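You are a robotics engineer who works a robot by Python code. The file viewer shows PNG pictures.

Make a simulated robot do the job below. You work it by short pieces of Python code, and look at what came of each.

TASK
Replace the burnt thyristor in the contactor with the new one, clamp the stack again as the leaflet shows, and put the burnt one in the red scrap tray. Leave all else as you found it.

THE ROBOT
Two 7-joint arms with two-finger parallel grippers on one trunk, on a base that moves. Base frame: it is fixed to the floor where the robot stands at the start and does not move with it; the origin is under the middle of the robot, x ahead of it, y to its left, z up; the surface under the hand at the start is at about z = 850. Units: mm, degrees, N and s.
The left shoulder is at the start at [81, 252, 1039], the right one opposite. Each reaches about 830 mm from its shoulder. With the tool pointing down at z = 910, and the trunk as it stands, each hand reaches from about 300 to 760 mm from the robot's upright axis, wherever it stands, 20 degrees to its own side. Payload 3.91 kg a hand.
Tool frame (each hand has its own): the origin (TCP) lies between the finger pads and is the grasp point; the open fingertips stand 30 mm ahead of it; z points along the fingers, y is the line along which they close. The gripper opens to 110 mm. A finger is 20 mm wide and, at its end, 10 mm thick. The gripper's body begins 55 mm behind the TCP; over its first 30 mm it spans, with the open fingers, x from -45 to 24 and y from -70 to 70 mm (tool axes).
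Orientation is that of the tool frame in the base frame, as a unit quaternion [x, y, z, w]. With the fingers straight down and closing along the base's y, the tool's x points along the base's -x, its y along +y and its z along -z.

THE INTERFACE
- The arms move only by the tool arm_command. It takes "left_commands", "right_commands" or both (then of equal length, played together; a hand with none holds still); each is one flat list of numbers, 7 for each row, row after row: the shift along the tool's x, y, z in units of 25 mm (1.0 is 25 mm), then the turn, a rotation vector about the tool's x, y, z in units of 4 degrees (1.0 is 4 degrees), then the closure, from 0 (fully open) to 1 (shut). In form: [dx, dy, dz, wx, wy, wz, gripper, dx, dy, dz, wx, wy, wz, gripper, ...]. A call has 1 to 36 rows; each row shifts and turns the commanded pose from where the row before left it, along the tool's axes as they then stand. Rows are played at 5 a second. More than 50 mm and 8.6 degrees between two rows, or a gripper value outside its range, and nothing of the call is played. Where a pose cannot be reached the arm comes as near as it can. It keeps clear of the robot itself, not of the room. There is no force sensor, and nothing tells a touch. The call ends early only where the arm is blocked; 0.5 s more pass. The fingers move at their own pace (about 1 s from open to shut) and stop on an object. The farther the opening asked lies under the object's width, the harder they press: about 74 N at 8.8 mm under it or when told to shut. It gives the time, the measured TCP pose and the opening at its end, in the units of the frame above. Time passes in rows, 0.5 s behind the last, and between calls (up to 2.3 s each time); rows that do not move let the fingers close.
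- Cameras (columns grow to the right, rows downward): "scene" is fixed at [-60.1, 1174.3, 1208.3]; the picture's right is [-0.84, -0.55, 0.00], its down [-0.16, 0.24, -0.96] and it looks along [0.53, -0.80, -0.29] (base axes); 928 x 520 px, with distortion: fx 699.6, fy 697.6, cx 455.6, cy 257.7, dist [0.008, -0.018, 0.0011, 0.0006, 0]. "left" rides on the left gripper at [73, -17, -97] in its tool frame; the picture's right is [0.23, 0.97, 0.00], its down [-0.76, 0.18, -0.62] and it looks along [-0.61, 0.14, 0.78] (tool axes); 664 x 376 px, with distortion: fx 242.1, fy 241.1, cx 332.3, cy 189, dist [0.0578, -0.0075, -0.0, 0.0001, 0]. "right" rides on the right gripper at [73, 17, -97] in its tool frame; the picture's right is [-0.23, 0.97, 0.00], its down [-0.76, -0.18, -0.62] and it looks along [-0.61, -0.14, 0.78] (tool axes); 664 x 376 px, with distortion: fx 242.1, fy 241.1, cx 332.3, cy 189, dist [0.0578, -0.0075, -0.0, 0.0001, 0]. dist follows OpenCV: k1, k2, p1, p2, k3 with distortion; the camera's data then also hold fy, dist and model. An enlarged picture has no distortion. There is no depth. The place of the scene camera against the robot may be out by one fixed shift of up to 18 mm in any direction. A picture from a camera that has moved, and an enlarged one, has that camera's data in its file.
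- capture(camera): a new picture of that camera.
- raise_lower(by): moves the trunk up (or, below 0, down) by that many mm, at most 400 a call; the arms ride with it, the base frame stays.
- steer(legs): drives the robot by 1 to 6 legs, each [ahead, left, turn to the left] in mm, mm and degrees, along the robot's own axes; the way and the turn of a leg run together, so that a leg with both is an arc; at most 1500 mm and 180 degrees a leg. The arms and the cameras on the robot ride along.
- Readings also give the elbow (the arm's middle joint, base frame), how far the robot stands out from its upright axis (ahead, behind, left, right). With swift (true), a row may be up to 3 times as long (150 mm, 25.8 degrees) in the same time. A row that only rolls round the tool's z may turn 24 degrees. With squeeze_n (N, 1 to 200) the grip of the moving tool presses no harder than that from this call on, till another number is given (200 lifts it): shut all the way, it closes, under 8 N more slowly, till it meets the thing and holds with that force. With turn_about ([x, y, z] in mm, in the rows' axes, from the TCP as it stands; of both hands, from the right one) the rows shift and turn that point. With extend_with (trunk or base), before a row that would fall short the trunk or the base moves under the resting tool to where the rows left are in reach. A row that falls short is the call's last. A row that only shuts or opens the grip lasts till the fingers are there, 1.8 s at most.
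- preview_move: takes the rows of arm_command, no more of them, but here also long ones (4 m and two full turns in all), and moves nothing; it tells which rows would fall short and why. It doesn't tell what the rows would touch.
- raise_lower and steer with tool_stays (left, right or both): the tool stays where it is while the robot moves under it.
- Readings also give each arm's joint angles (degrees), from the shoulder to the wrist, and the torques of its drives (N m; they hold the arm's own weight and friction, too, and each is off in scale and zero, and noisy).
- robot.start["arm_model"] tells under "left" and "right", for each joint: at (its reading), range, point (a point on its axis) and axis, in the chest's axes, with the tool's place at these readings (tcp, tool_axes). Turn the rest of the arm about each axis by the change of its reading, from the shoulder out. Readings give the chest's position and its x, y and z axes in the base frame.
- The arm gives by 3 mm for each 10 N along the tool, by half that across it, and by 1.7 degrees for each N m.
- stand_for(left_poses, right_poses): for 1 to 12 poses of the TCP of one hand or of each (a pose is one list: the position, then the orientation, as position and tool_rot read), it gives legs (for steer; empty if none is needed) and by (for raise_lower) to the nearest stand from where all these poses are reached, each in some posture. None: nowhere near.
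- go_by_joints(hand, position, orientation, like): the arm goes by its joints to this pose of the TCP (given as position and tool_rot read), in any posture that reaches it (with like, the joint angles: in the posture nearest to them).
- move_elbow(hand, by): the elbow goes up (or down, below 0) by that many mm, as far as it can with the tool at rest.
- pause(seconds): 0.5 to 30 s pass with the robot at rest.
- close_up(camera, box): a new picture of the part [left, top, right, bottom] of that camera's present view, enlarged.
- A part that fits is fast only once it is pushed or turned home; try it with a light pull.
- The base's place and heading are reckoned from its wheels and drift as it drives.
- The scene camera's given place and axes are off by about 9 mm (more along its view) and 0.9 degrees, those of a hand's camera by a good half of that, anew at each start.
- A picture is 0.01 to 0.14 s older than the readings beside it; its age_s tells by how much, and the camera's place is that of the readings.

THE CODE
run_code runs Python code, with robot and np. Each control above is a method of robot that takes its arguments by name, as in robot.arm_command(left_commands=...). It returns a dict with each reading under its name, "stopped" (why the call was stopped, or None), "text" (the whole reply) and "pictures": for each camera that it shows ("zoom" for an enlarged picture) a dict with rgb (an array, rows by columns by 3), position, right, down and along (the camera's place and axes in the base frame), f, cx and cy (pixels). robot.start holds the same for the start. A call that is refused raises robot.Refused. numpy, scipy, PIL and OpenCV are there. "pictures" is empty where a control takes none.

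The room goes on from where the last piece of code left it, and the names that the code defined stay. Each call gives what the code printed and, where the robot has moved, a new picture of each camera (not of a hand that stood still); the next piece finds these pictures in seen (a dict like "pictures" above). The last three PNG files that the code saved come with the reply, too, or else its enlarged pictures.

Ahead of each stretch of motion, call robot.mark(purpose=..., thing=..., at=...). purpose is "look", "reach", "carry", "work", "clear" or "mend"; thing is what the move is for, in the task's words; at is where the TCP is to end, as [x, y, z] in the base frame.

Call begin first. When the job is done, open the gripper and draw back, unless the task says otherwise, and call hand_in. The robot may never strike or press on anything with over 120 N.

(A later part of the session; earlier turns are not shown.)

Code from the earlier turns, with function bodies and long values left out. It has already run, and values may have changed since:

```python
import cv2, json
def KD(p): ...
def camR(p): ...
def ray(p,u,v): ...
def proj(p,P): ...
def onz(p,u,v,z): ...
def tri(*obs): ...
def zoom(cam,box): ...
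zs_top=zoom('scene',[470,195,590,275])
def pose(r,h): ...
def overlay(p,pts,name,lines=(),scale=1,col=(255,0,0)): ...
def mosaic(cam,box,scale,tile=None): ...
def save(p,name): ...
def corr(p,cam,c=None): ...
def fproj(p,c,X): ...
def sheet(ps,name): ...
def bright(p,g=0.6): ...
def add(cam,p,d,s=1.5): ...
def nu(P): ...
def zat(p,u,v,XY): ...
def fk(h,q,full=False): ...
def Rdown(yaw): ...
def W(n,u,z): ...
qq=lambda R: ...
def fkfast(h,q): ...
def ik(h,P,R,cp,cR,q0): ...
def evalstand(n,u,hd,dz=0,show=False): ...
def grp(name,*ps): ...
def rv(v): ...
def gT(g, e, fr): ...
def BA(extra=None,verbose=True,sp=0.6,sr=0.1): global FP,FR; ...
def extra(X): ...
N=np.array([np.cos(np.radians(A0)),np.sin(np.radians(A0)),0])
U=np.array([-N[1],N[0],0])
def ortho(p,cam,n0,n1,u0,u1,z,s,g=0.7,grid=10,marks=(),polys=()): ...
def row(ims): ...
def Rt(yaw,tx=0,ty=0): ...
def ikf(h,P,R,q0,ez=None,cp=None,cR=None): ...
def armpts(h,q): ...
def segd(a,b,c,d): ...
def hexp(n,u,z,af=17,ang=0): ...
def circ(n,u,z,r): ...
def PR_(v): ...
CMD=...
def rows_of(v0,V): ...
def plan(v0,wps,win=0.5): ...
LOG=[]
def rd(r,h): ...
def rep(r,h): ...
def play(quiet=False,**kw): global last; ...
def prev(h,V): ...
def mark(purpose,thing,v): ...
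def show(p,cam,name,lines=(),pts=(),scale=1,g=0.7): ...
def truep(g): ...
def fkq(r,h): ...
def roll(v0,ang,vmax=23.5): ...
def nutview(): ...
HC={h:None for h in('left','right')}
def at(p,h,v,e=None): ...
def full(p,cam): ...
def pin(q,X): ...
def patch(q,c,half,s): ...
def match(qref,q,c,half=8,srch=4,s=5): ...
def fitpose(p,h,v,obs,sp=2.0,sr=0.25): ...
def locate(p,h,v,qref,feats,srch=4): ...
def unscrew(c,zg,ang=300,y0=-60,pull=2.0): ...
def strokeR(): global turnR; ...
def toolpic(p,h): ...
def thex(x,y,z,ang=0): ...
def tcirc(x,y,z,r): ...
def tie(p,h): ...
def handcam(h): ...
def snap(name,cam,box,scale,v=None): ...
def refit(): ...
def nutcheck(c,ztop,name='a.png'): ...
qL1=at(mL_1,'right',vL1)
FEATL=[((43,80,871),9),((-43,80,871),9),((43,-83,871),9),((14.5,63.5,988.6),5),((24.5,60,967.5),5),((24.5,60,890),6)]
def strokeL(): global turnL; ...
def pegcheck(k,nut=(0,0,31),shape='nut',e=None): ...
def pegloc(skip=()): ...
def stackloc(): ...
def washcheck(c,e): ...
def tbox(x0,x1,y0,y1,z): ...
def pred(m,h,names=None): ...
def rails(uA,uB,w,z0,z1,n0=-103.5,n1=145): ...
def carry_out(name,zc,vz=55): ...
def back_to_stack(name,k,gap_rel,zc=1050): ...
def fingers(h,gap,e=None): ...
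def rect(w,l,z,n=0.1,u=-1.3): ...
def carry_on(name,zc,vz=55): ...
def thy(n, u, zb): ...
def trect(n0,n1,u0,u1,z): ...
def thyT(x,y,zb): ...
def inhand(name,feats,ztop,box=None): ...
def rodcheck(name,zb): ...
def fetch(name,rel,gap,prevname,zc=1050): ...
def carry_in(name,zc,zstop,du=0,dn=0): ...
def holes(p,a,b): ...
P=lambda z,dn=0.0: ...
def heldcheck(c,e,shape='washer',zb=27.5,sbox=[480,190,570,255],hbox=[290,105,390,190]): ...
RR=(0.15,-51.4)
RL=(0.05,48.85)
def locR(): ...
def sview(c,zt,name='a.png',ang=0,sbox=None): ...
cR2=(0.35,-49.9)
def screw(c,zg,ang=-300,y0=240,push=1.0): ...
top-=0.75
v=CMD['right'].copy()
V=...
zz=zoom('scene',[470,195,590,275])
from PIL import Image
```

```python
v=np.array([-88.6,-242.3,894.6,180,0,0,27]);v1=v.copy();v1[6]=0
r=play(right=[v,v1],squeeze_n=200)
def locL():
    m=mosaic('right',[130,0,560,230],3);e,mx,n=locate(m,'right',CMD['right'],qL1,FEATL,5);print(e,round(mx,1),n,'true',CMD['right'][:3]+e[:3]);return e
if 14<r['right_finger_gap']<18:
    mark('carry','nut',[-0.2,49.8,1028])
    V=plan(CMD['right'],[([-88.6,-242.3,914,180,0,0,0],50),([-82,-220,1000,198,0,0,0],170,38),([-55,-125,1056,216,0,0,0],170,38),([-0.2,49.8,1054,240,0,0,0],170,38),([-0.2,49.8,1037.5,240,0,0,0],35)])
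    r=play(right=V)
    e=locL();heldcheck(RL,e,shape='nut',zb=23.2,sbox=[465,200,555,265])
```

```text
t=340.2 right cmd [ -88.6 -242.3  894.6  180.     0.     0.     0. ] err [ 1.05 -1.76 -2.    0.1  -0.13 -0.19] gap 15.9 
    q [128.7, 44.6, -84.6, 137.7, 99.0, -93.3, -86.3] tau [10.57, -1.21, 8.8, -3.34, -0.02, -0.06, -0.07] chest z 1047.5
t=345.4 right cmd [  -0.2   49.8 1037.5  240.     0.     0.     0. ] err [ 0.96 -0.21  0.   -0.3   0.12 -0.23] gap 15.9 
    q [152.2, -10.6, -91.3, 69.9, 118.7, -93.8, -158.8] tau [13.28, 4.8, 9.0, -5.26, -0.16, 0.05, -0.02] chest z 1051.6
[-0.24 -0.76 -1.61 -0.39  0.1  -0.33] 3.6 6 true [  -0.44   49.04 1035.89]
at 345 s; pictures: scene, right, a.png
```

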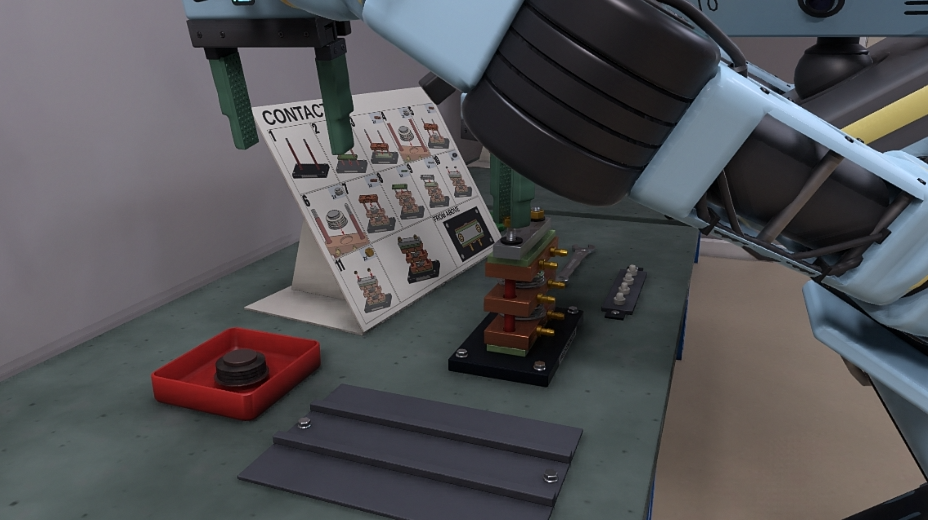

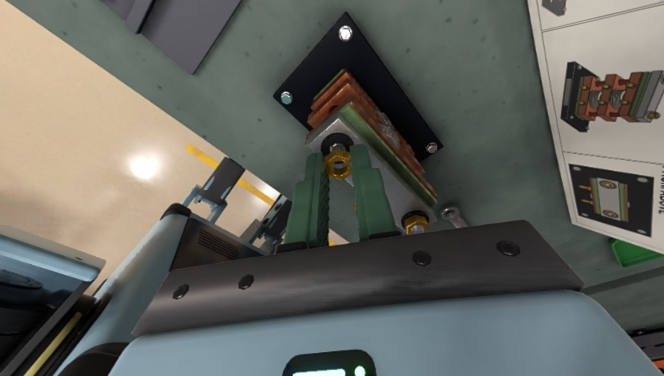

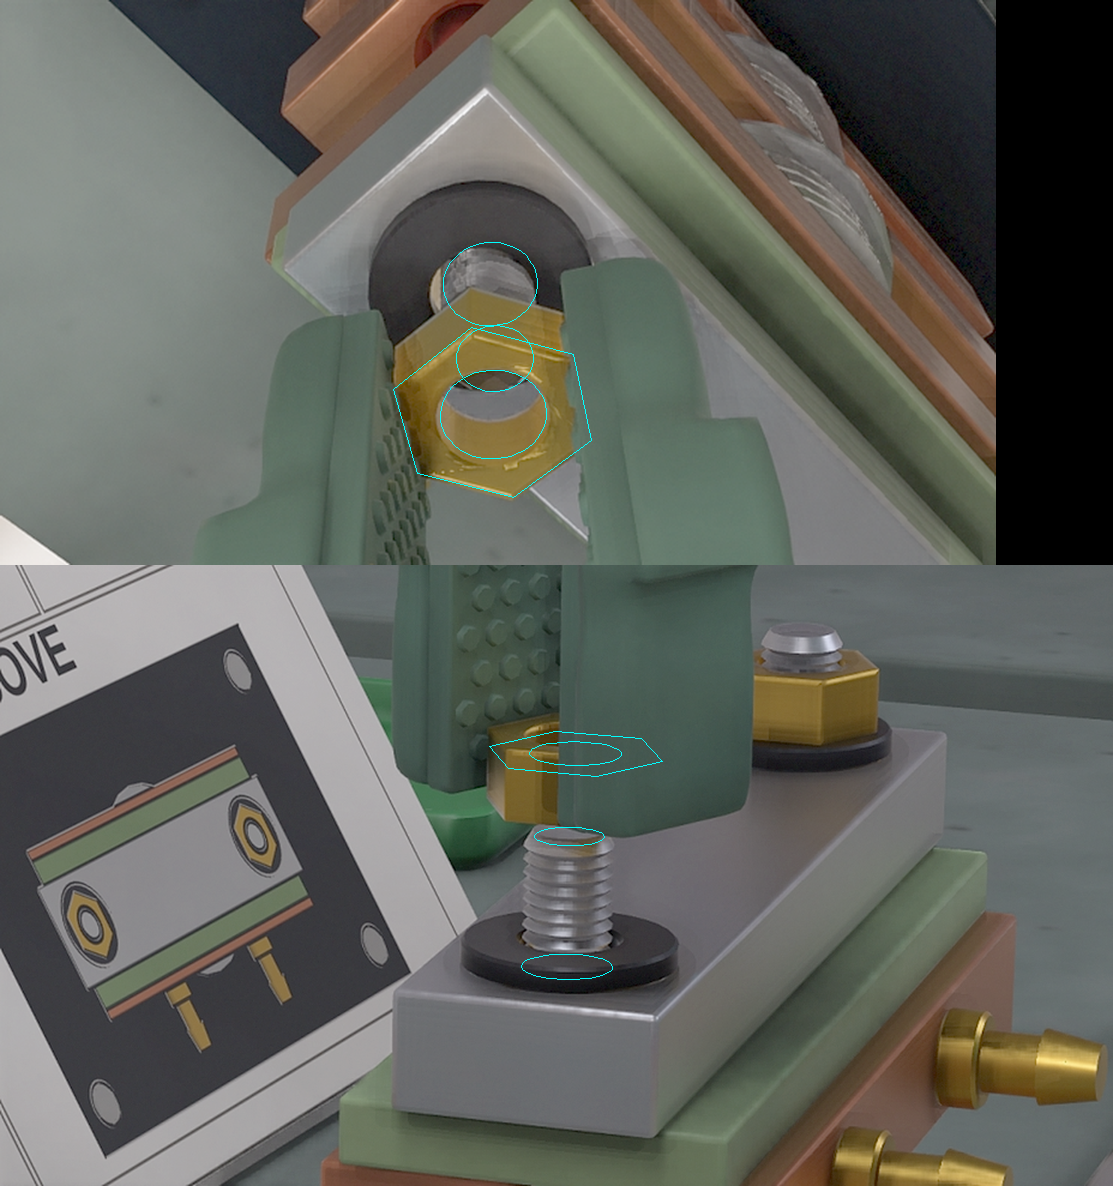

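```python
e2=e.copy()
P_,R_=PR_(CMD['right']);t,Rc=HC['right'];cam=P_+R_@t
d=cam-W(0,48.85,995);d/=d[2];print('ray',d@N,d@U,d[2])
e2[:3]+=1.6*np.array([d@N,d@U,1]);print(e2,CMD['right'][:3]+e2[:3])
heldcheck(RL,e2,shape='nut',zb=23.2,sbox=[481,210,541,250],hbox=[305,120,375,185])
```

```text
ray 0.36364924549691124 0.4515724839144431 1.0
[ 0.34 -0.04 -0.01 -0.39  0.1  -0.33] [   0.14   49.76 1037.49]
at 345 s; pictures: a.png
```

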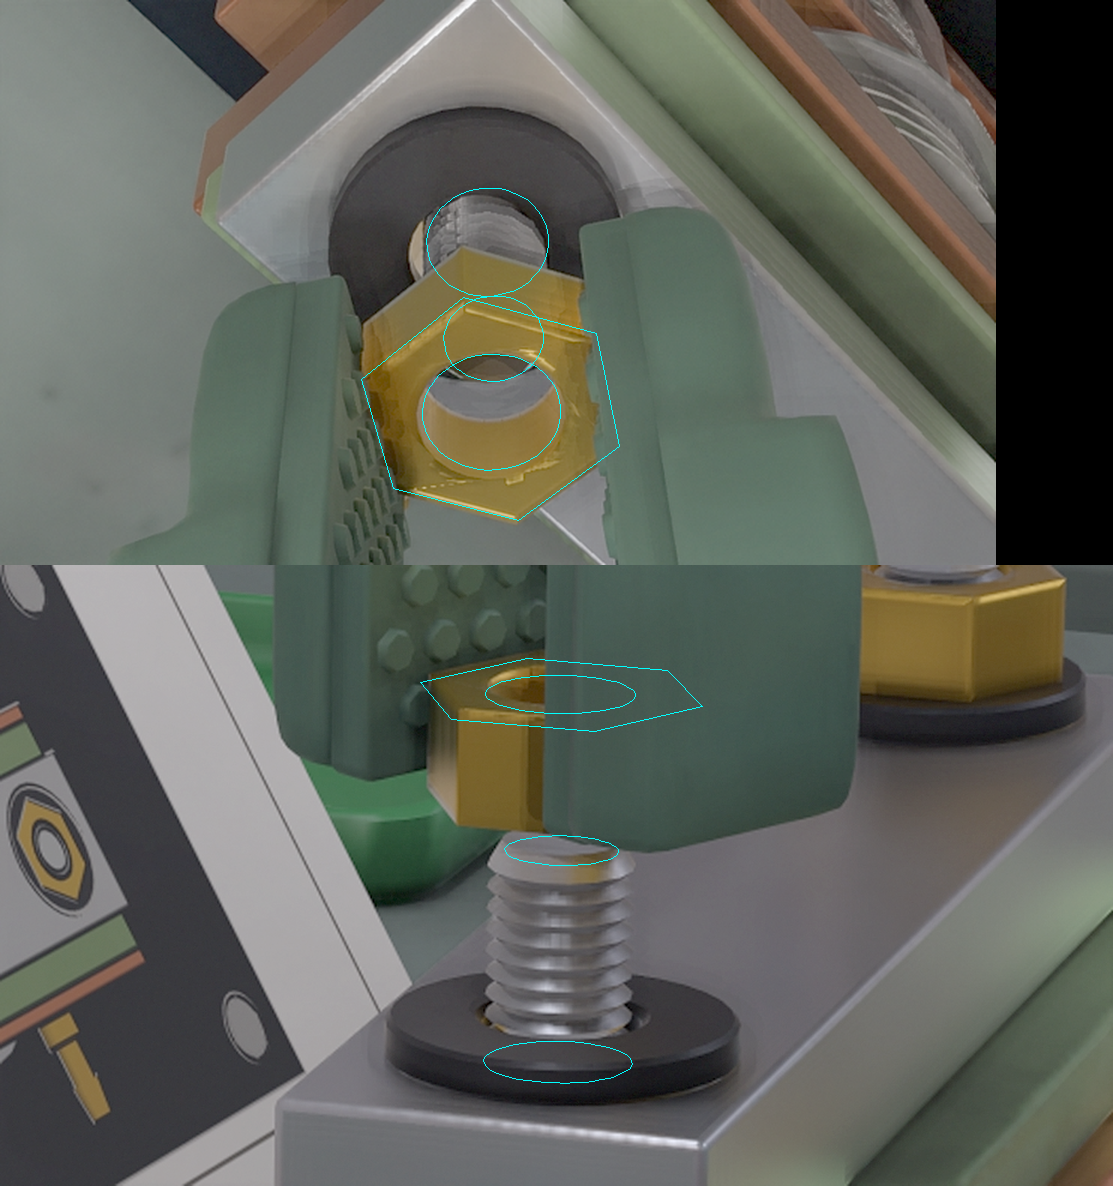

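```python
r=play(right=plan(CMD['right'],[([-0.05,49.1,1036,240,0,0,0],7),([-0.05,49.1,1026.8,240,0,0,0],10)],win=0.3))
zs,zh=sview(RL,1005.7)
```

```text
t=347.1 right cmd [  -0.05   49.1  1026.8   240.      0.      0.      0.  ] err [ 0.07  0.86  2.   -0.05  0.1  -0.23] gap 15.9 
    q [149.9, -10.2, -89.6, 71.0, 116.0, -94.3, -157.5] tau [11.95, 3.64, 7.72, -3.92, 0.05, -0.81, 0.0] chest z 1051.6
at 347 s; pictures: scene, right, a.png
```

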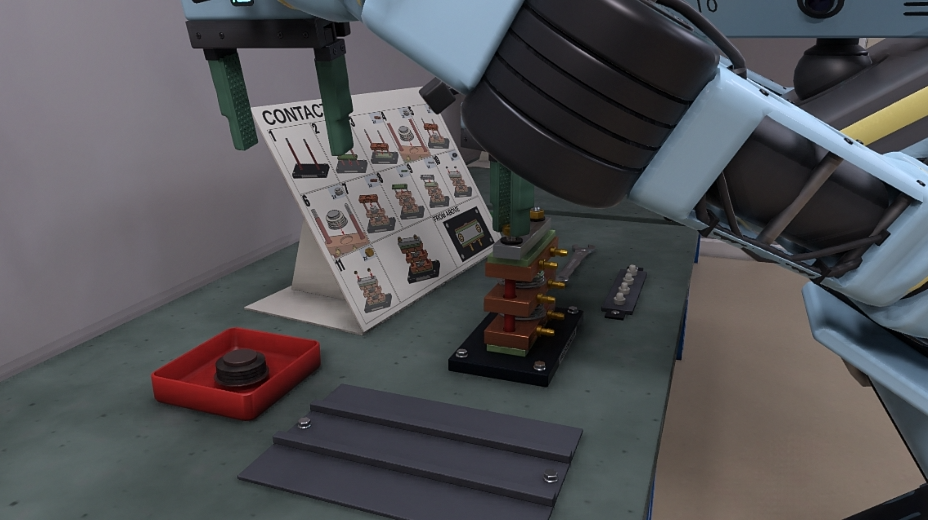

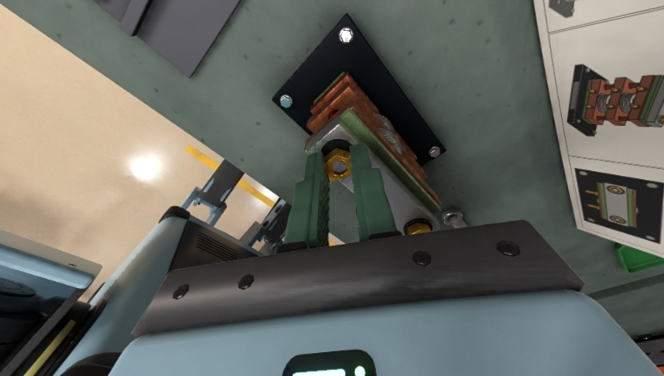

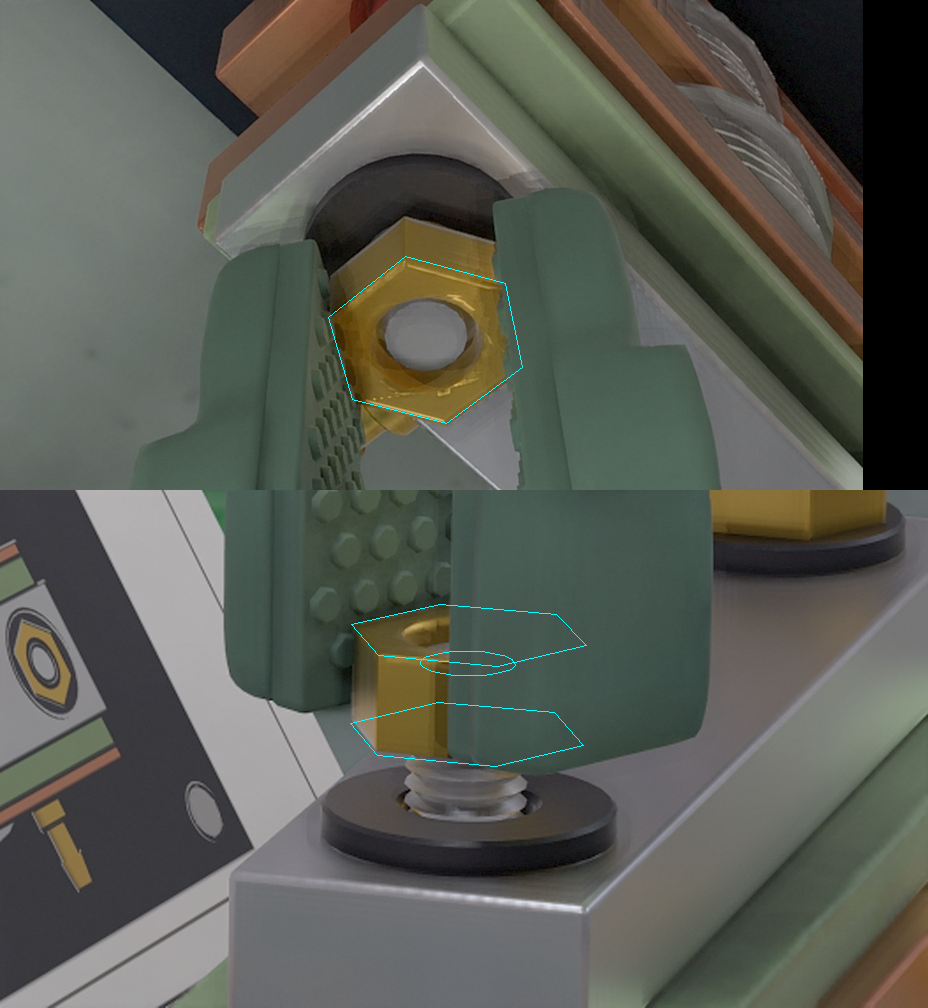

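```python
mark('work','nut',[-0.05,49.1,1026.8])
r=play(right=roll(CMD['right'],-300))
top=1004.45;zs,zh=sview(RL,top)
```

```text
t=350.4 right cmd [  -0.05   49.1  1026.8   -60.      0.      0.      0.  ] err [-0.24 -0.61  1.1  -0.09  0.07 -0.3 ] gap 15.9 
    q [157.4, -10.7, -98.8, 71.1, 126.3, -87.7, 138.6] tau [11.91, 5.38, 6.93, -6.13, 0.0, -0.61, -0.01] chest z 1049.3
at 350 s; pictures: scene, right, a.png
```

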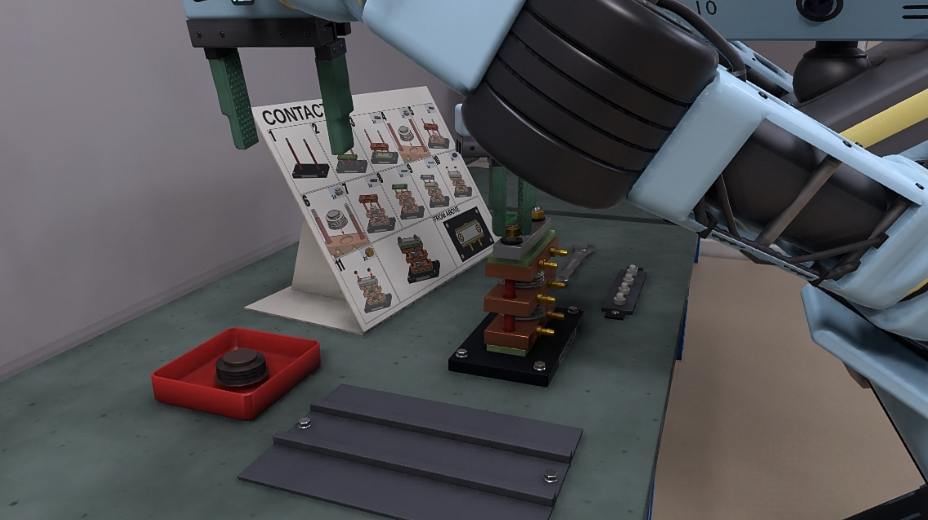

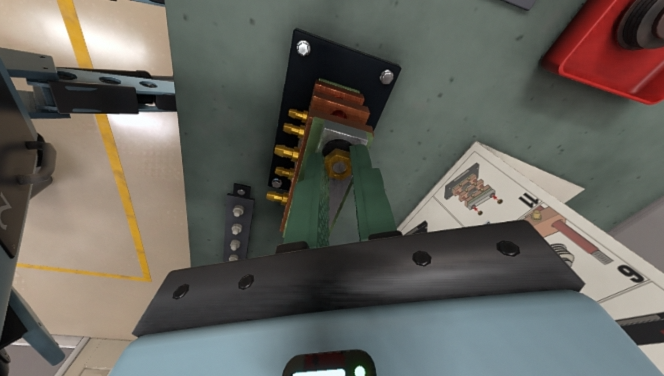

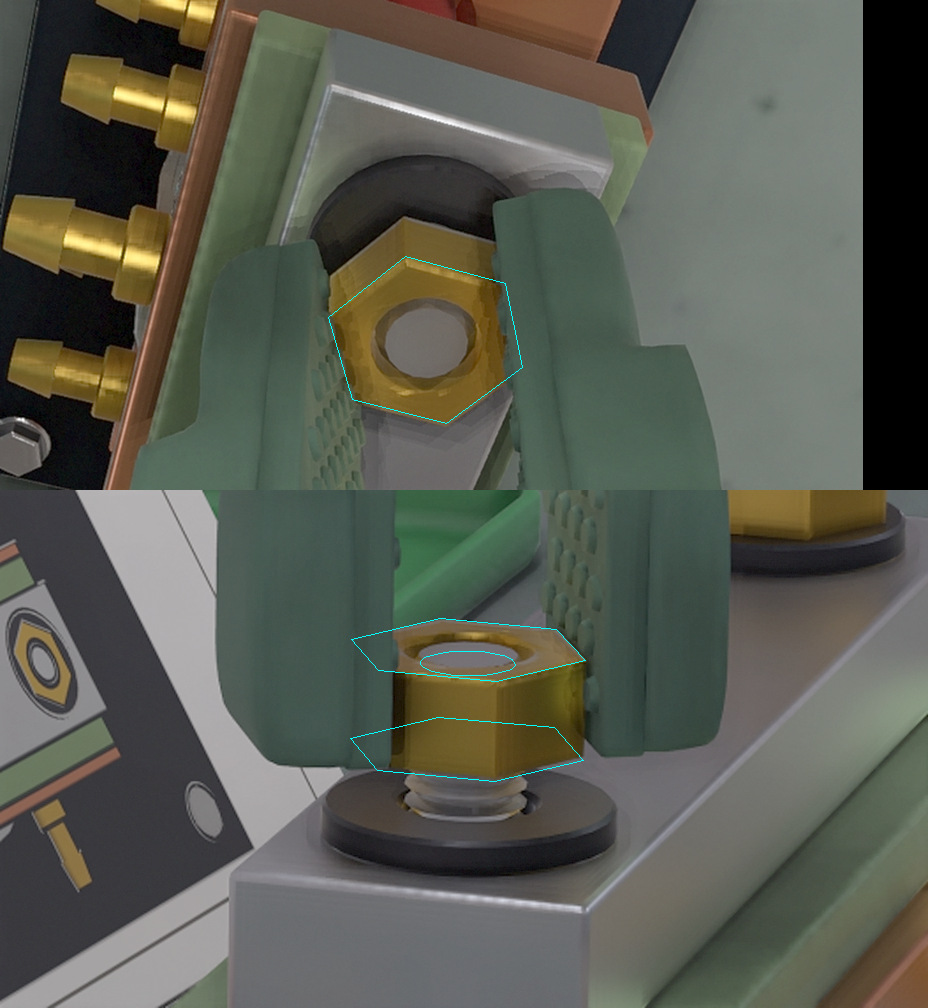

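```python
cL2=(-0.05,49.4)
mark('work','nut',[*cL2,1023])
for k in range(3):
    V=screw(cL2,CMD['right'][2]+(0.7 if k==0 else 0),push=1.25)
    r=play(right=V);top-=1.25
    if not 15<r['right_finger_gap']<17 or abs(r['right_joint torques'][6])>0.4:print('check!');break
else:
    V=screw(cL2,CMD['right'][2],ang=-180,push=0.8);r=play(right=V);top-=0.75
zs,zh=sview(RL,top)
```

```text
t=358.3 right cmd [  -0.05   49.4  1026.25  -60.      0.      0.      0.  ] err [ 0.12 -1.6  -0.05 -0.18 -0.44 -0.05] gap 15.9 
    q [156.4, -10.5, -97.7, 71.6, 124.4, -88.3, 139.3] tau [12.68, 4.16, 9.34, -5.23, 0.6, 0.15, -0.03] chest z 1048.9
t=365.9 right cmd [  -0.05   49.4  1025.    -60.      0.      0.      0.  ] err [-0.29 -1.1  -0.3  -0.25  0.04 -0.26] gap 15.9 
    q [157.5, -10.9, -99.7, 71.2, 126.8, -87.1, 138.2] tau [12.97, 5.09, 8.44, -6.44, -0.04, 0.04, -0.1] chest z 1049.4
t=373.6 right cmd [  -0.05   49.4  1023.75  -60.      0.      0.      0.  ] err [-0.05 -0.95  0.35 -0.14 -0.19 -0.05] gap 15.9 
    q [157.8, -10.8, -100.8, 71.8, 127.4, -86.0, 137.8] tau [13.04, 5.35, 8.88, -6.23, 0.25, 0.3, -0.03] chest z 1052.7
t=380.3 right cmd [  -0.05   49.4  1022.95   60.      0.      0.      0.  ] err [ 0.67  0.94 -0.55  0.15 -0.06 -0.23] gap 15.9 
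    q [154.3, -10.3, -95.8, 71.7, 122.1, -89.2, 20.3] tau [12.58, 3.6, 7.07, -5.31, 0.05, 0.0, -0.06] chest z 1051.1
at 380 s; pictures: scene, right, a.png
```

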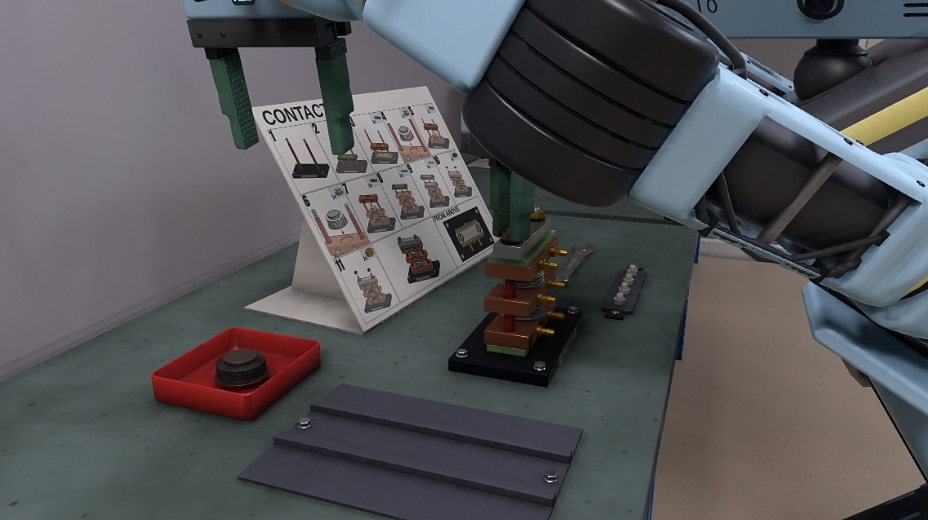

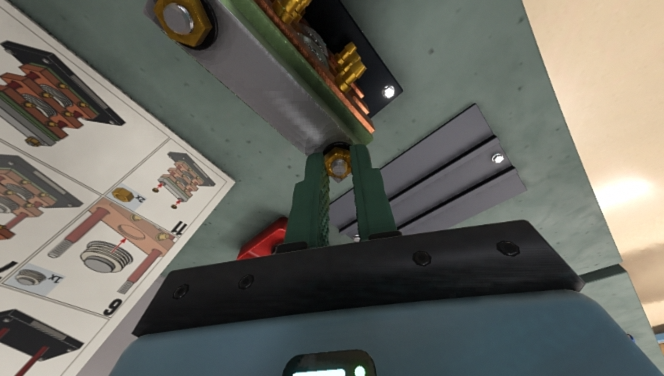

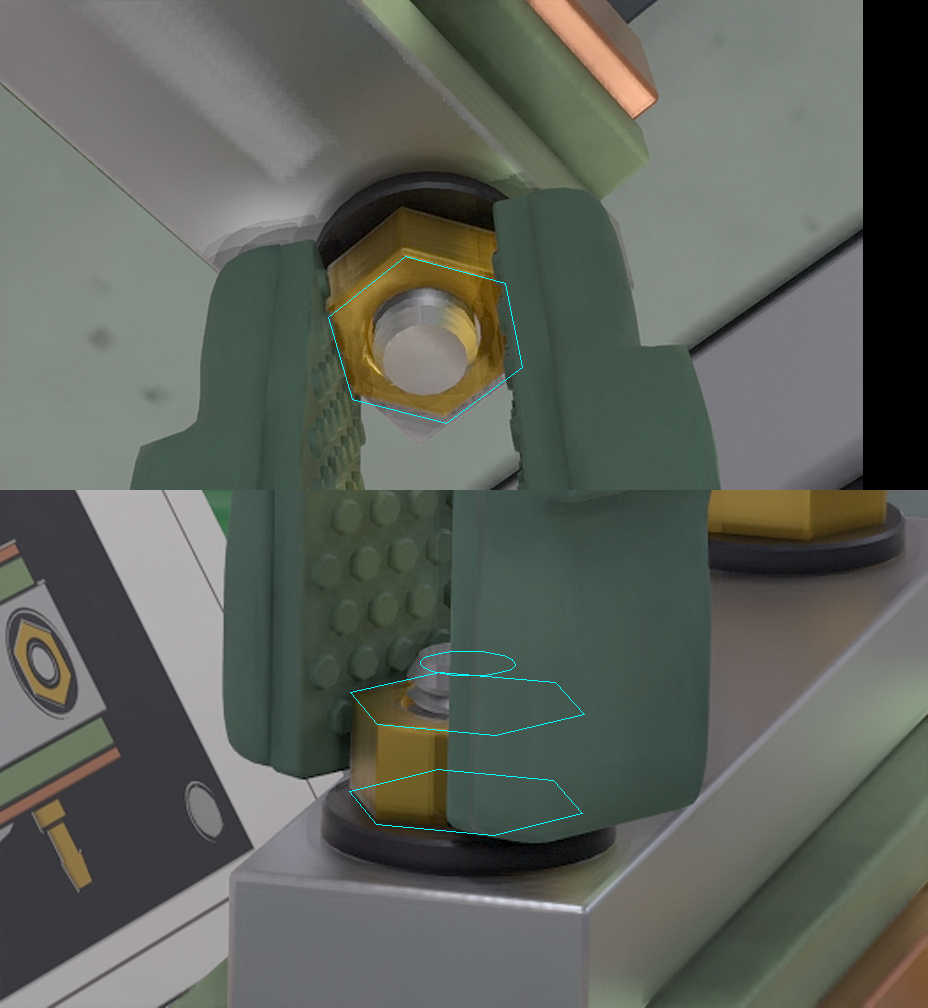

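```python
def turn(a):
    v=CMD['right'].copy();n=int(np.ceil(abs(a)/12));V=[v+np.array([0,0,0,a*(i+1)/n,0,0,0]) for i in range(n)]
    r=play(right=V,quiet=True);er=rd(r,'right');t7=r['right_joint torques'][6]
    print('yaw',CMD['right'][3],'err',er,'tau7',t7,'gap',r['right_finger_gap'],'q7',r['right_joint angles'][6]);return t7+0.07,er
t,er=turn(-30)
while abs(t)<0.85 and CMD['right'][3]>-30:
    t,er=turn(-10 if abs(t)<0.15 else -4)
zs,zh=sview(RL,999.7)
```

```text
yaw 30.0 err [ 0.84  0.8  -0.65  0.02 -0.11 -0.16] tau7 -0.04 gap 15.9 q7 49.8
yaw 20.0 err [ 0.92  0.68 -0.75 -0.1  -0.24 -0.09] tau7 0.0 gap 15.9 q7 60.5
yaw 10.0 err [ 0.9   0.58 -0.75 -0.12 -0.23  0.12] tau7 -0.01 gap 15.9 q7 69.9
yaw 0.0 err [ 0.9   0.58 -0.85 -0.02 -0.23  0.15] tau7 0.04 gap 15.9 q7 80.8
yaw -10.0 err [ 0.88  0.48 -0.85 -0.02 -0.11  0.27] tau7 0.09 gap 15.9 q7 90.4
yaw -14.0 err [ 0.88  0.48 -0.85 -0.19 -0.31  0.15] tau7 0.14 gap 15.9 q7 94.4
yaw -18.0 err [ 0.86  0.39 -0.85 -0.17 -0.19  0.02] tau7 0.16 gap 15.9 q7 98.2
yaw -22.0 err [ 0.86  0.39 -0.85 -0.18 -0.19  0.57] tau7 0.17 gap 15.9 q7 101.6
yaw -26.0 err [ 0.86  0.39 -0.85 -0.18 -0.18  0.08] tau7 0.17 gap 15.9 q7 105.8
yaw -30.0 err [ 0.86  0.39 -0.95 -0.15 -0.07  0.37] tau7 0.26 gap 15.9 q7 109.5
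at 386 s; pictures: scene, right, a.png
```

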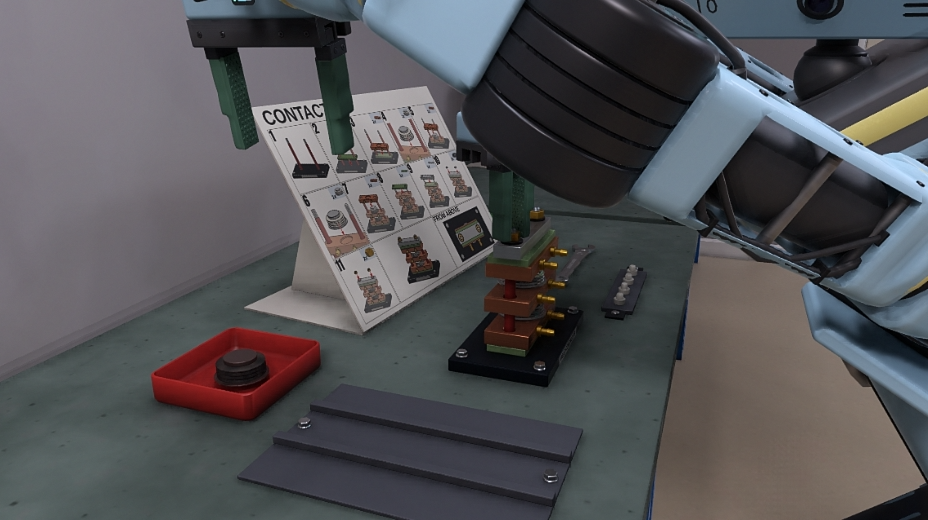

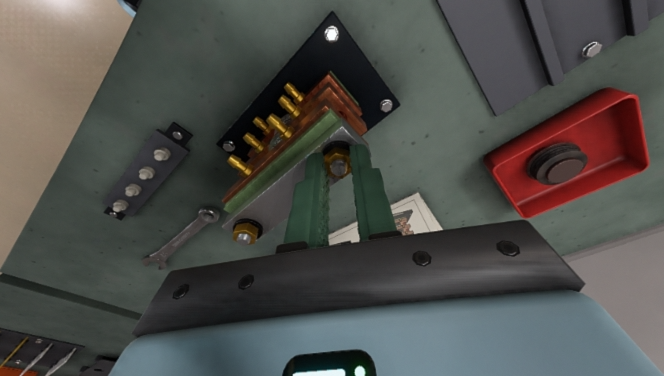

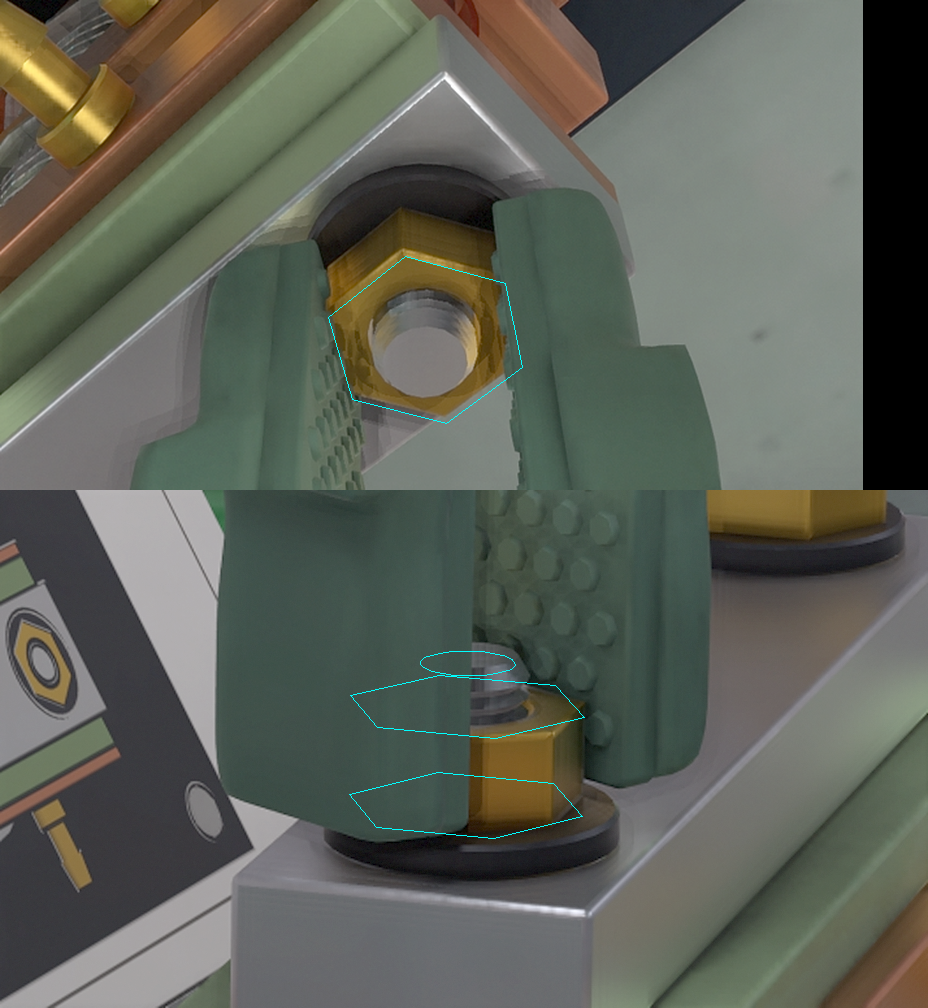

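```python
v=CMD['right'].copy();v[6]=27
mark('clear','nut',[*cL2,1044])
r=play(right=[v],quiet=True)
cR2=(0.3,-50.3)
mark('reach','nut',[*cR2,1023.5])
V=plan(CMD['right'],[([*cL2,1046,-10,0,0,27],60,70),([*cR2,1046,105,0,0,27],120,70),([*cR2,1023.5,120,0,0,27],45,70)],win=0.4)
print(len(V));r=play(right=V,swift=True)
zs,zh=sview(RR,999.95)
```

```text
15
t=389.8 right cmd [   0.3  -50.3 1023.5  120.     0.     0.    27. ] err [-0.34 -0.42 -0.8   0.05 -0.32 -0.15] gap 26.8 
    q [142.6, 7.0, -81.2, 91.5, 109.2, -100.1, -32.3] tau [14.15, 0.61, 9.92, -4.36, -0.11, -0.03, 0.02] chest z 1049.0
at 390 s; pictures: scene, right, a.png
```

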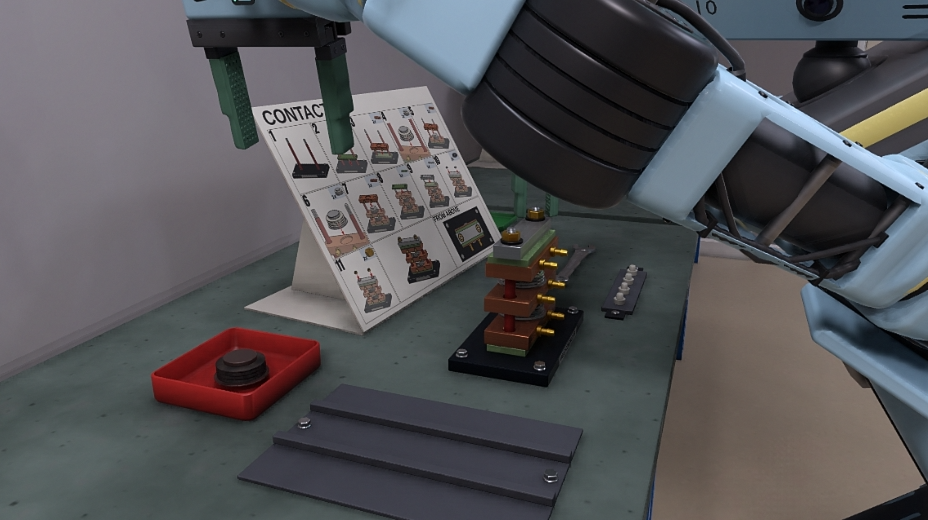

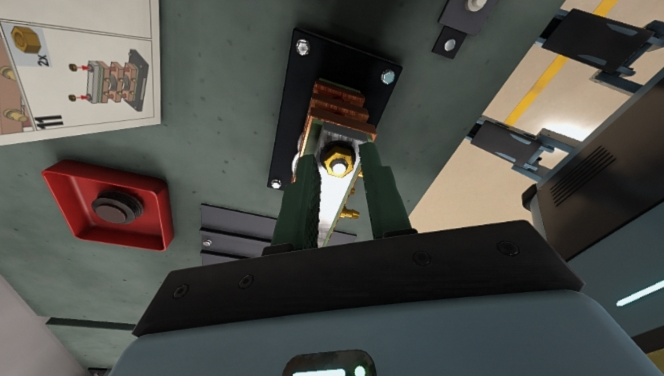

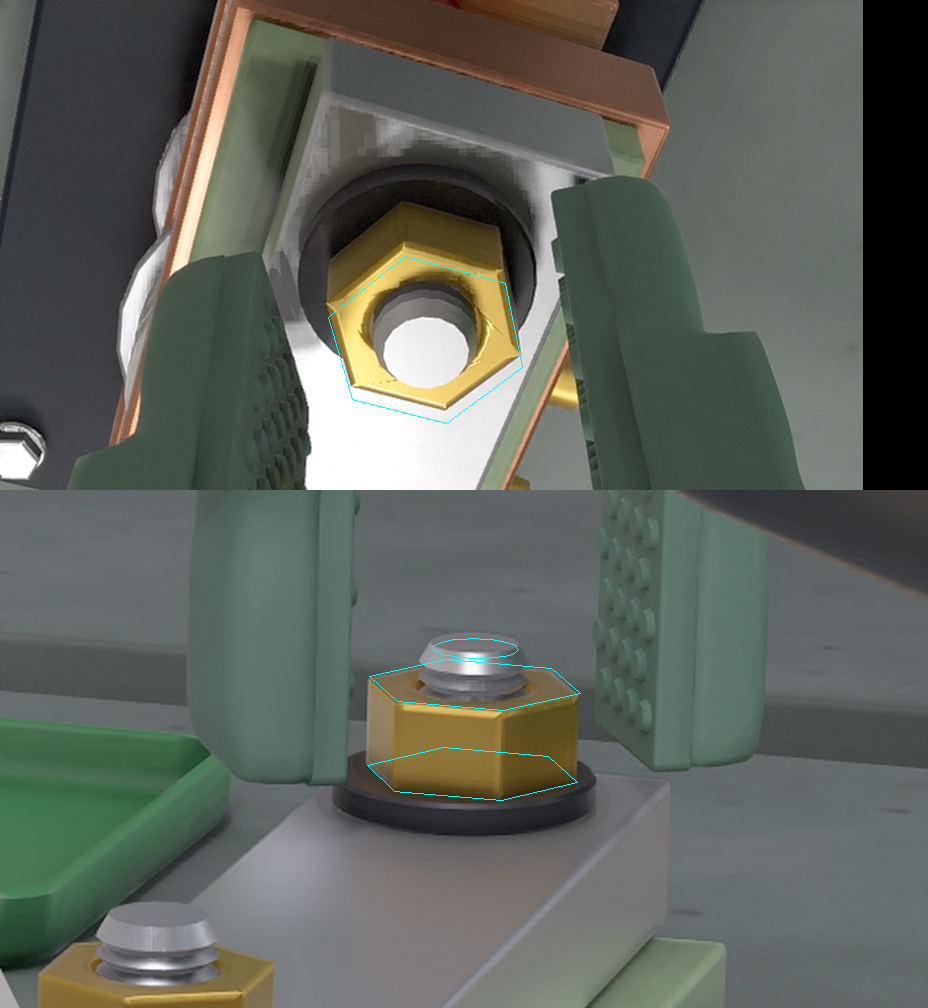

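```python
cR2=(0.4,-51.3)
mark('work','nut',[*cR2,1023])
v=CMD['right'].copy();v[:3]=[*cR2,1023.0];v1=v.copy();v1[6]=0
r=play(right=[v,v1])
t,er=turn(-40)
while abs(t)<0.85 and CMD['right'][3]>30:
    t,er=turn(-10 if abs(t)<0.55 else -5)
zs,zh=sview(RR,999.6)
```

```text
t=390.5 right cmd [   0.4  -51.3 1023.   120.     0.     0.     0. ] err [-0.34 -0.37  1.8   0.05 -0.32 -0.15] gap 15.7 
    q [142.5, 7.2, -81.2, 91.6, 109.1, -100.1, -32.3] tau [14.16, 1.39, 9.79, -4.95, -0.09, -0.28, -0.11] chest z 1049.0
yaw 80.0 err [-0.34 -0.37  1.6  -0.19 -0.13  0.5 ] tau7 0.17 gap 15.7 q7 5.5
yaw 70.0 err [-0.34 -0.37  1.6  -0.2  -0.11  0.37] tau7 0.24 gap 15.7 q7 15.3
yaw 60.0 err [-0.34 -0.37  1.5   0.    0.    0.34] tau7 0.3 gap 15.7 q7 24.7
yaw 50.0 err [-0.36 -0.46  1.5   0.11  0.04  0.68] tau7 0.31 gap 15.7 q7 34.0
yaw 40.0 err [-0.36 -0.46  1.5   0.03 -0.11  0.57] tau7 0.39 gap 15.7 q7 44.0
yaw 30.0 err [-0.46 -0.44  1.4   0.04 -0.23  0.93] tau7 0.49 gap 15.7 q7 52.8
at 394 s; pictures: scene, right, a.png
```

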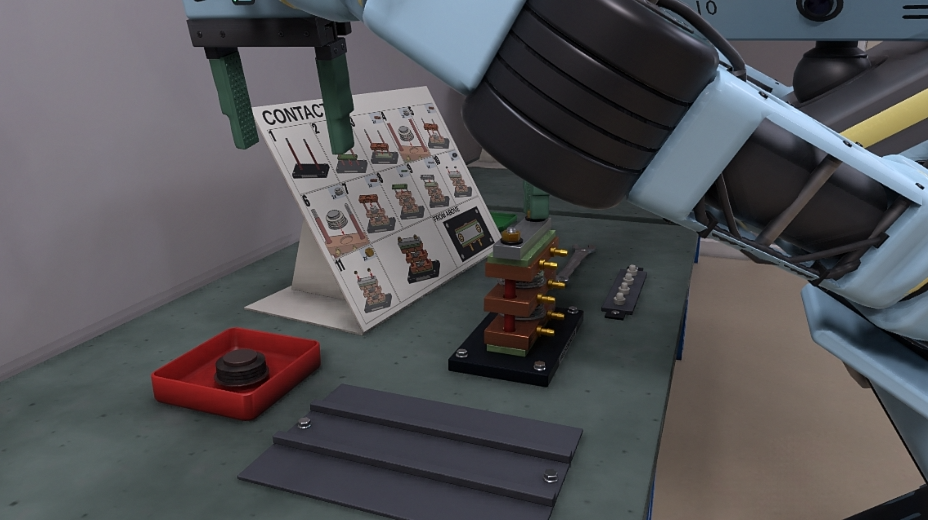

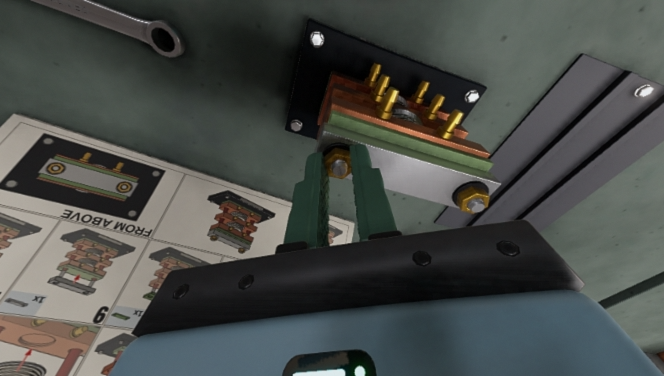

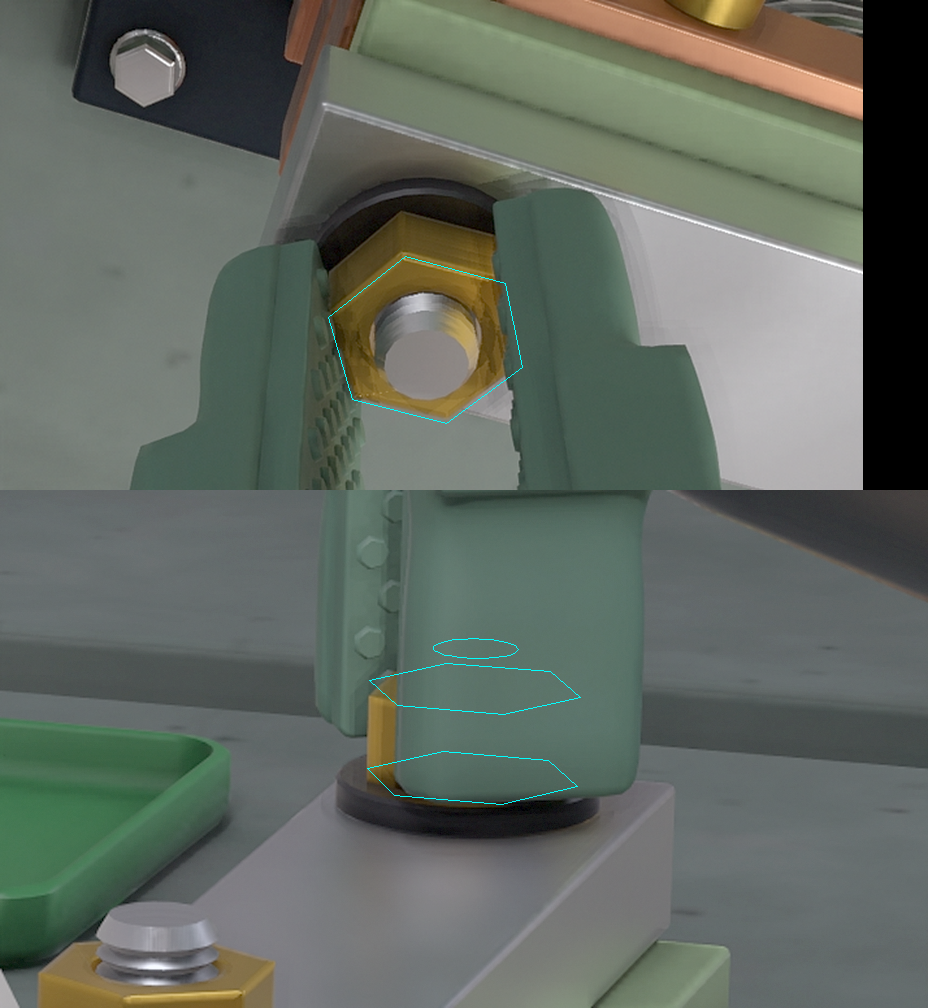

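```python
def shift(a,b,box,s=8):
    g=lambda p:cv2.GaussianBlur(p['rgb'].astype(np.float32).mean(2),(0,0),0.8)
    A,B=g(a),g(b);x0,y0,x1,y1=box
    T=cv2.resize(A[y0:y1,x0:x1],None,fx=s,fy=s,interpolation=cv2.INTER_CUBIC);S=cv2.resize(B[y0-6:y1+6,x0-6:x1+6],None,fx=s,fy=s,interpolation=cv2.INTER_CUBIC)
    m=cv2.matchTemplate(S,T,cv2.TM_CCOEFF_NORMED);_,mx,_,l=cv2.minMaxLoc(m);return (l[0]/s-6,l[1]/s-6,round(mx,3))
print(zs_top['rgb'].shape,zs_top['f'],zz['f'])
d=np.linalg.norm(W(*RR,1000)-zs_top['position']);print('px/mm',zs_top['f']/d)
print('nut R front',shift(zs_top,zz,(452,104,550,130)),'nut R bottom',shift(zs_top,zz,(460,135,545,160)),'rod R',shift(zs_top,zz,(470,66,535,92)))
print('washer R',shift(zs_top,zz,(430,150,570,178)),'bar end L',shift(zs_top,zz,(220,322,410,425)),'bar R',shift(zs_top,zz,(570,140,610,230)))
zz2=zoom('scene',[470,195,590,275])
print('now: rod L',shift(zs_top,zz2,(312,200,378,226)),'bar end L',shift(zs_top,zz2,(220,322,410,425)),'bar R',shift(zs_top,zz2,(575,160,610,230)),'green',shift(zs_top,zz2,(185,385,225,445)))
sheet([Image.fromarray(bright(zs_top)['rgb']),Image.fromarray(bright(zz2)['rgb'])],'b.png')
for l in LOG[:40]:
    if l[0]=='right':print(np.round(l[1],1),l[2],l[3][6],l[4])
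```

```text
(518, 928, 3) 4523.1 4523.1
px/mm 5.432342679929926
nut R front (-0.125, -1.5, 0.969) nut R bottom (-1.125, -1.625, 0.947) rod R (0.125, -0.125, 0.984)
washer R (-3.25, -1.25, 0.99) bar end L (-0.25, -0.625, 0.945) bar R (-5.75, -0.875, 0.533)
now: rod L (0.0, 0.0, 0.906) bar end L (0.375, 0.5, 0.937) bar R (2.875, 0.5, 0.832) green (-1.125, 0.875, 0.72)
[   0.  -50. 1042.  -60.    0.    0.   32.] [ 0.14 -0.35  0.4  -0.16 -0.02 -0.15] -0.06 32.3
[   0.1  -50.4 1023.   -60.     0.     0.     0. ] [-1.17  0.11  1.4  -0.19  0.14 -0.05] -0.09 15.9
[   0.1  -50.4 1023.   -56.     0.     0.     0. ] [-1.12 -0.11  1.4  -0.03  0.16 -1.9 ] -0.95 16.0
[   0.1  -50.4 1023.   -50.     0.     0.     0. ] [-1.16 -0.31  1.4   0.12  0.2  -1.66] -0.88 16.0
[   0.1  -50.4 1023.2    0.     0.     0.     0. ] [-0.75 -0.29  0.2  -0.2   0.25 -0.08] -0.13 15.9
[   0.1  -50.4 1023.2  240.     0.     0.     0. ] [ 0.66 -0.9   1.    0.15 -0.06  0.34] -0.08 15.9
[  -0.2  -50.7 1026.2  240.     0.     0.     0. ] [ 1.33  0.64  0.35  0.2  -0.16 -0.07] -0.09 15.9
[  -0.2  -50.7 1027.5  240.     0.     0.     0. ] [ 0.26  1.39 -1.3   0.24 -0.27 -0.07] -0.08 15.9
[  -0.2  -50.7 1030.   240.     0.     0.     0. ] [ 0.85  1.26 -0.05  0.03 -0.36  0.02] -0.12 15.9
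[  -0.2  -50.7 1031.2  240.     0.     0.     0. ] [ 1.28 -0.06  0.9   0.26 -0.01 -0.23] -0.04 15.9
[ -88.9 -283.1  907.   180.     0.     0.     0. ] [-0.5   0.44  1.8   0.01  0.11 -0.19] -0.09 15.9
[ -87.5 -285.5  894.2  180.     0.     0.     0. ] [-0.96  0.08  1.    0.01  0.11 -0.19] -0.07 15.9
[ -87.5 -285.5  894.2  180.     0.     0.    27. ] [-0.96  0.08  1.    0.01  0.11 -0.19] -0.08 26.8
[   0.1   49.  1040.   -60.     0.     0.    30. ] [ 0.18 -0.22  0.6  -0.14 -0.19 -0.  ] -0.11 29.6
[  -0.3   48.8 1022.6  -60.     0.     0.     0. ] [ 0.22  0.67  2.4  -0.04 -0.25 -0.  ] -0.05 15.8
[  -0.3   48.8 1022.6  -30.     0.     0.     0. ] [ 0.29  0.55  2.5   0.07 -0.15 -0.08] -0.13 15.8
[  -0.3   48.8 1023.8  240.     0.     0.     0. ] [ 0.07 -0.94  0.9   0.09 -0.21  0.09] -0.11 15.8
[  -0.3   48.8 1027.   240.     0.     0.     0. ] [ 1.17 -0.15 -2.35  0.05 -0.1   0.09] -0.1 15.8
[  -0.3   48.8 1028.3  240.     0.     0.     0. ] [ 2.41  0.4  -1.3   0.06  0.15 -0.07] -0.09 15.8
[  -0.3   48.8 1029.6  240.     0.     0.     0. ] [-1.08 -0.59 -1.95 -0.15  0.06 -0.07] -0.1 15.8
[  -0.3   48.8 1030.8  240.     0.     0.     0. ] [ 1.16 -0.66  0.3  -0.05  0.1  -0.07] -0.02 15.8
[ -87.9 -243.7  906.   180.     0.     0.     0. ] [ 0.45  0.36 -0.3  -0.23  0.02  0.15] -0.06 15.8
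[ -88.5 -242.8  894.5  180.     0.     0.     0. ] [-0.52 -0.72  1.1  -0.11  0.01  0.15] -0.08 15.8
[ -88.5 -242.8  894.5  180.     0.     0.    27. ] [-0.52 -0.72  1.1  -0.11  0.01  0.15] -0.07 26.7
[   0.  -51. 1030.  180.    0.    0.   34.] [ 0.51  0.46  2.8  -0.34  0.04  0.15] -0.02 34.1
[   0.4  -51.7 1016.9  180.     0.     0.     0. ] [ 1.11 -0.38  1.5   0.1  -0.13 -0.08] -0.12 23.0
[ -88.7 -200.4  904.5  180.     0.     0.     0. ] [ 1.17 -0.17 -0.4  -0.23  0.02 -0.08] 0.02 23.0
[ -88.7 -199.8  893.9  180.     0.     0.     0. ] [-0.58 -0.39 -0.6  -0.11  0.01 -0.08] -0.04 23.0
[ -88.7 -199.8  893.9  180.     0.     0.    31. ] [-0.45 -0.73 -0.6  -0.11  0.01 -0.08] -0.1 30.6
[   0.    48.6 1030.   180.     0.     0.    33. ] [-0.59  0.88 -0.6  -0.1   0.13 -0.08] -0.13 32.9
[  -0.3   48.6 1017.1  180.     0.     0.     0. ] [-0.13  0.23  1.8  -0.24 -0.09 -0.08] -0.08 22.6
[ -88.7 -158.1  904.5  180.     0.     0.     0. ] [ 0.33  0.28  0.3  -0.24 -0.09 -0.08] -0.05 22.6
[ -89.6 -158.2  893.7  180.     0.     0.     0. ] [-0.83  0.32 -0.5  -0.24 -0.09 -0.08] -0.05 22.6
[ -89.6 -158.2  893.7  180.     0.     0.    31. ] [-0.91  0.44 -0.5  -0.24 -0.09 -0.08] -0.08 30.4
[ 208. -508.  955.  110.    0.    0.   58.] [-0.02 -1.4  -0.8  -0.24 -0.1   0.01] -0.05 57.5
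at 394 s; pictures: b.png
```

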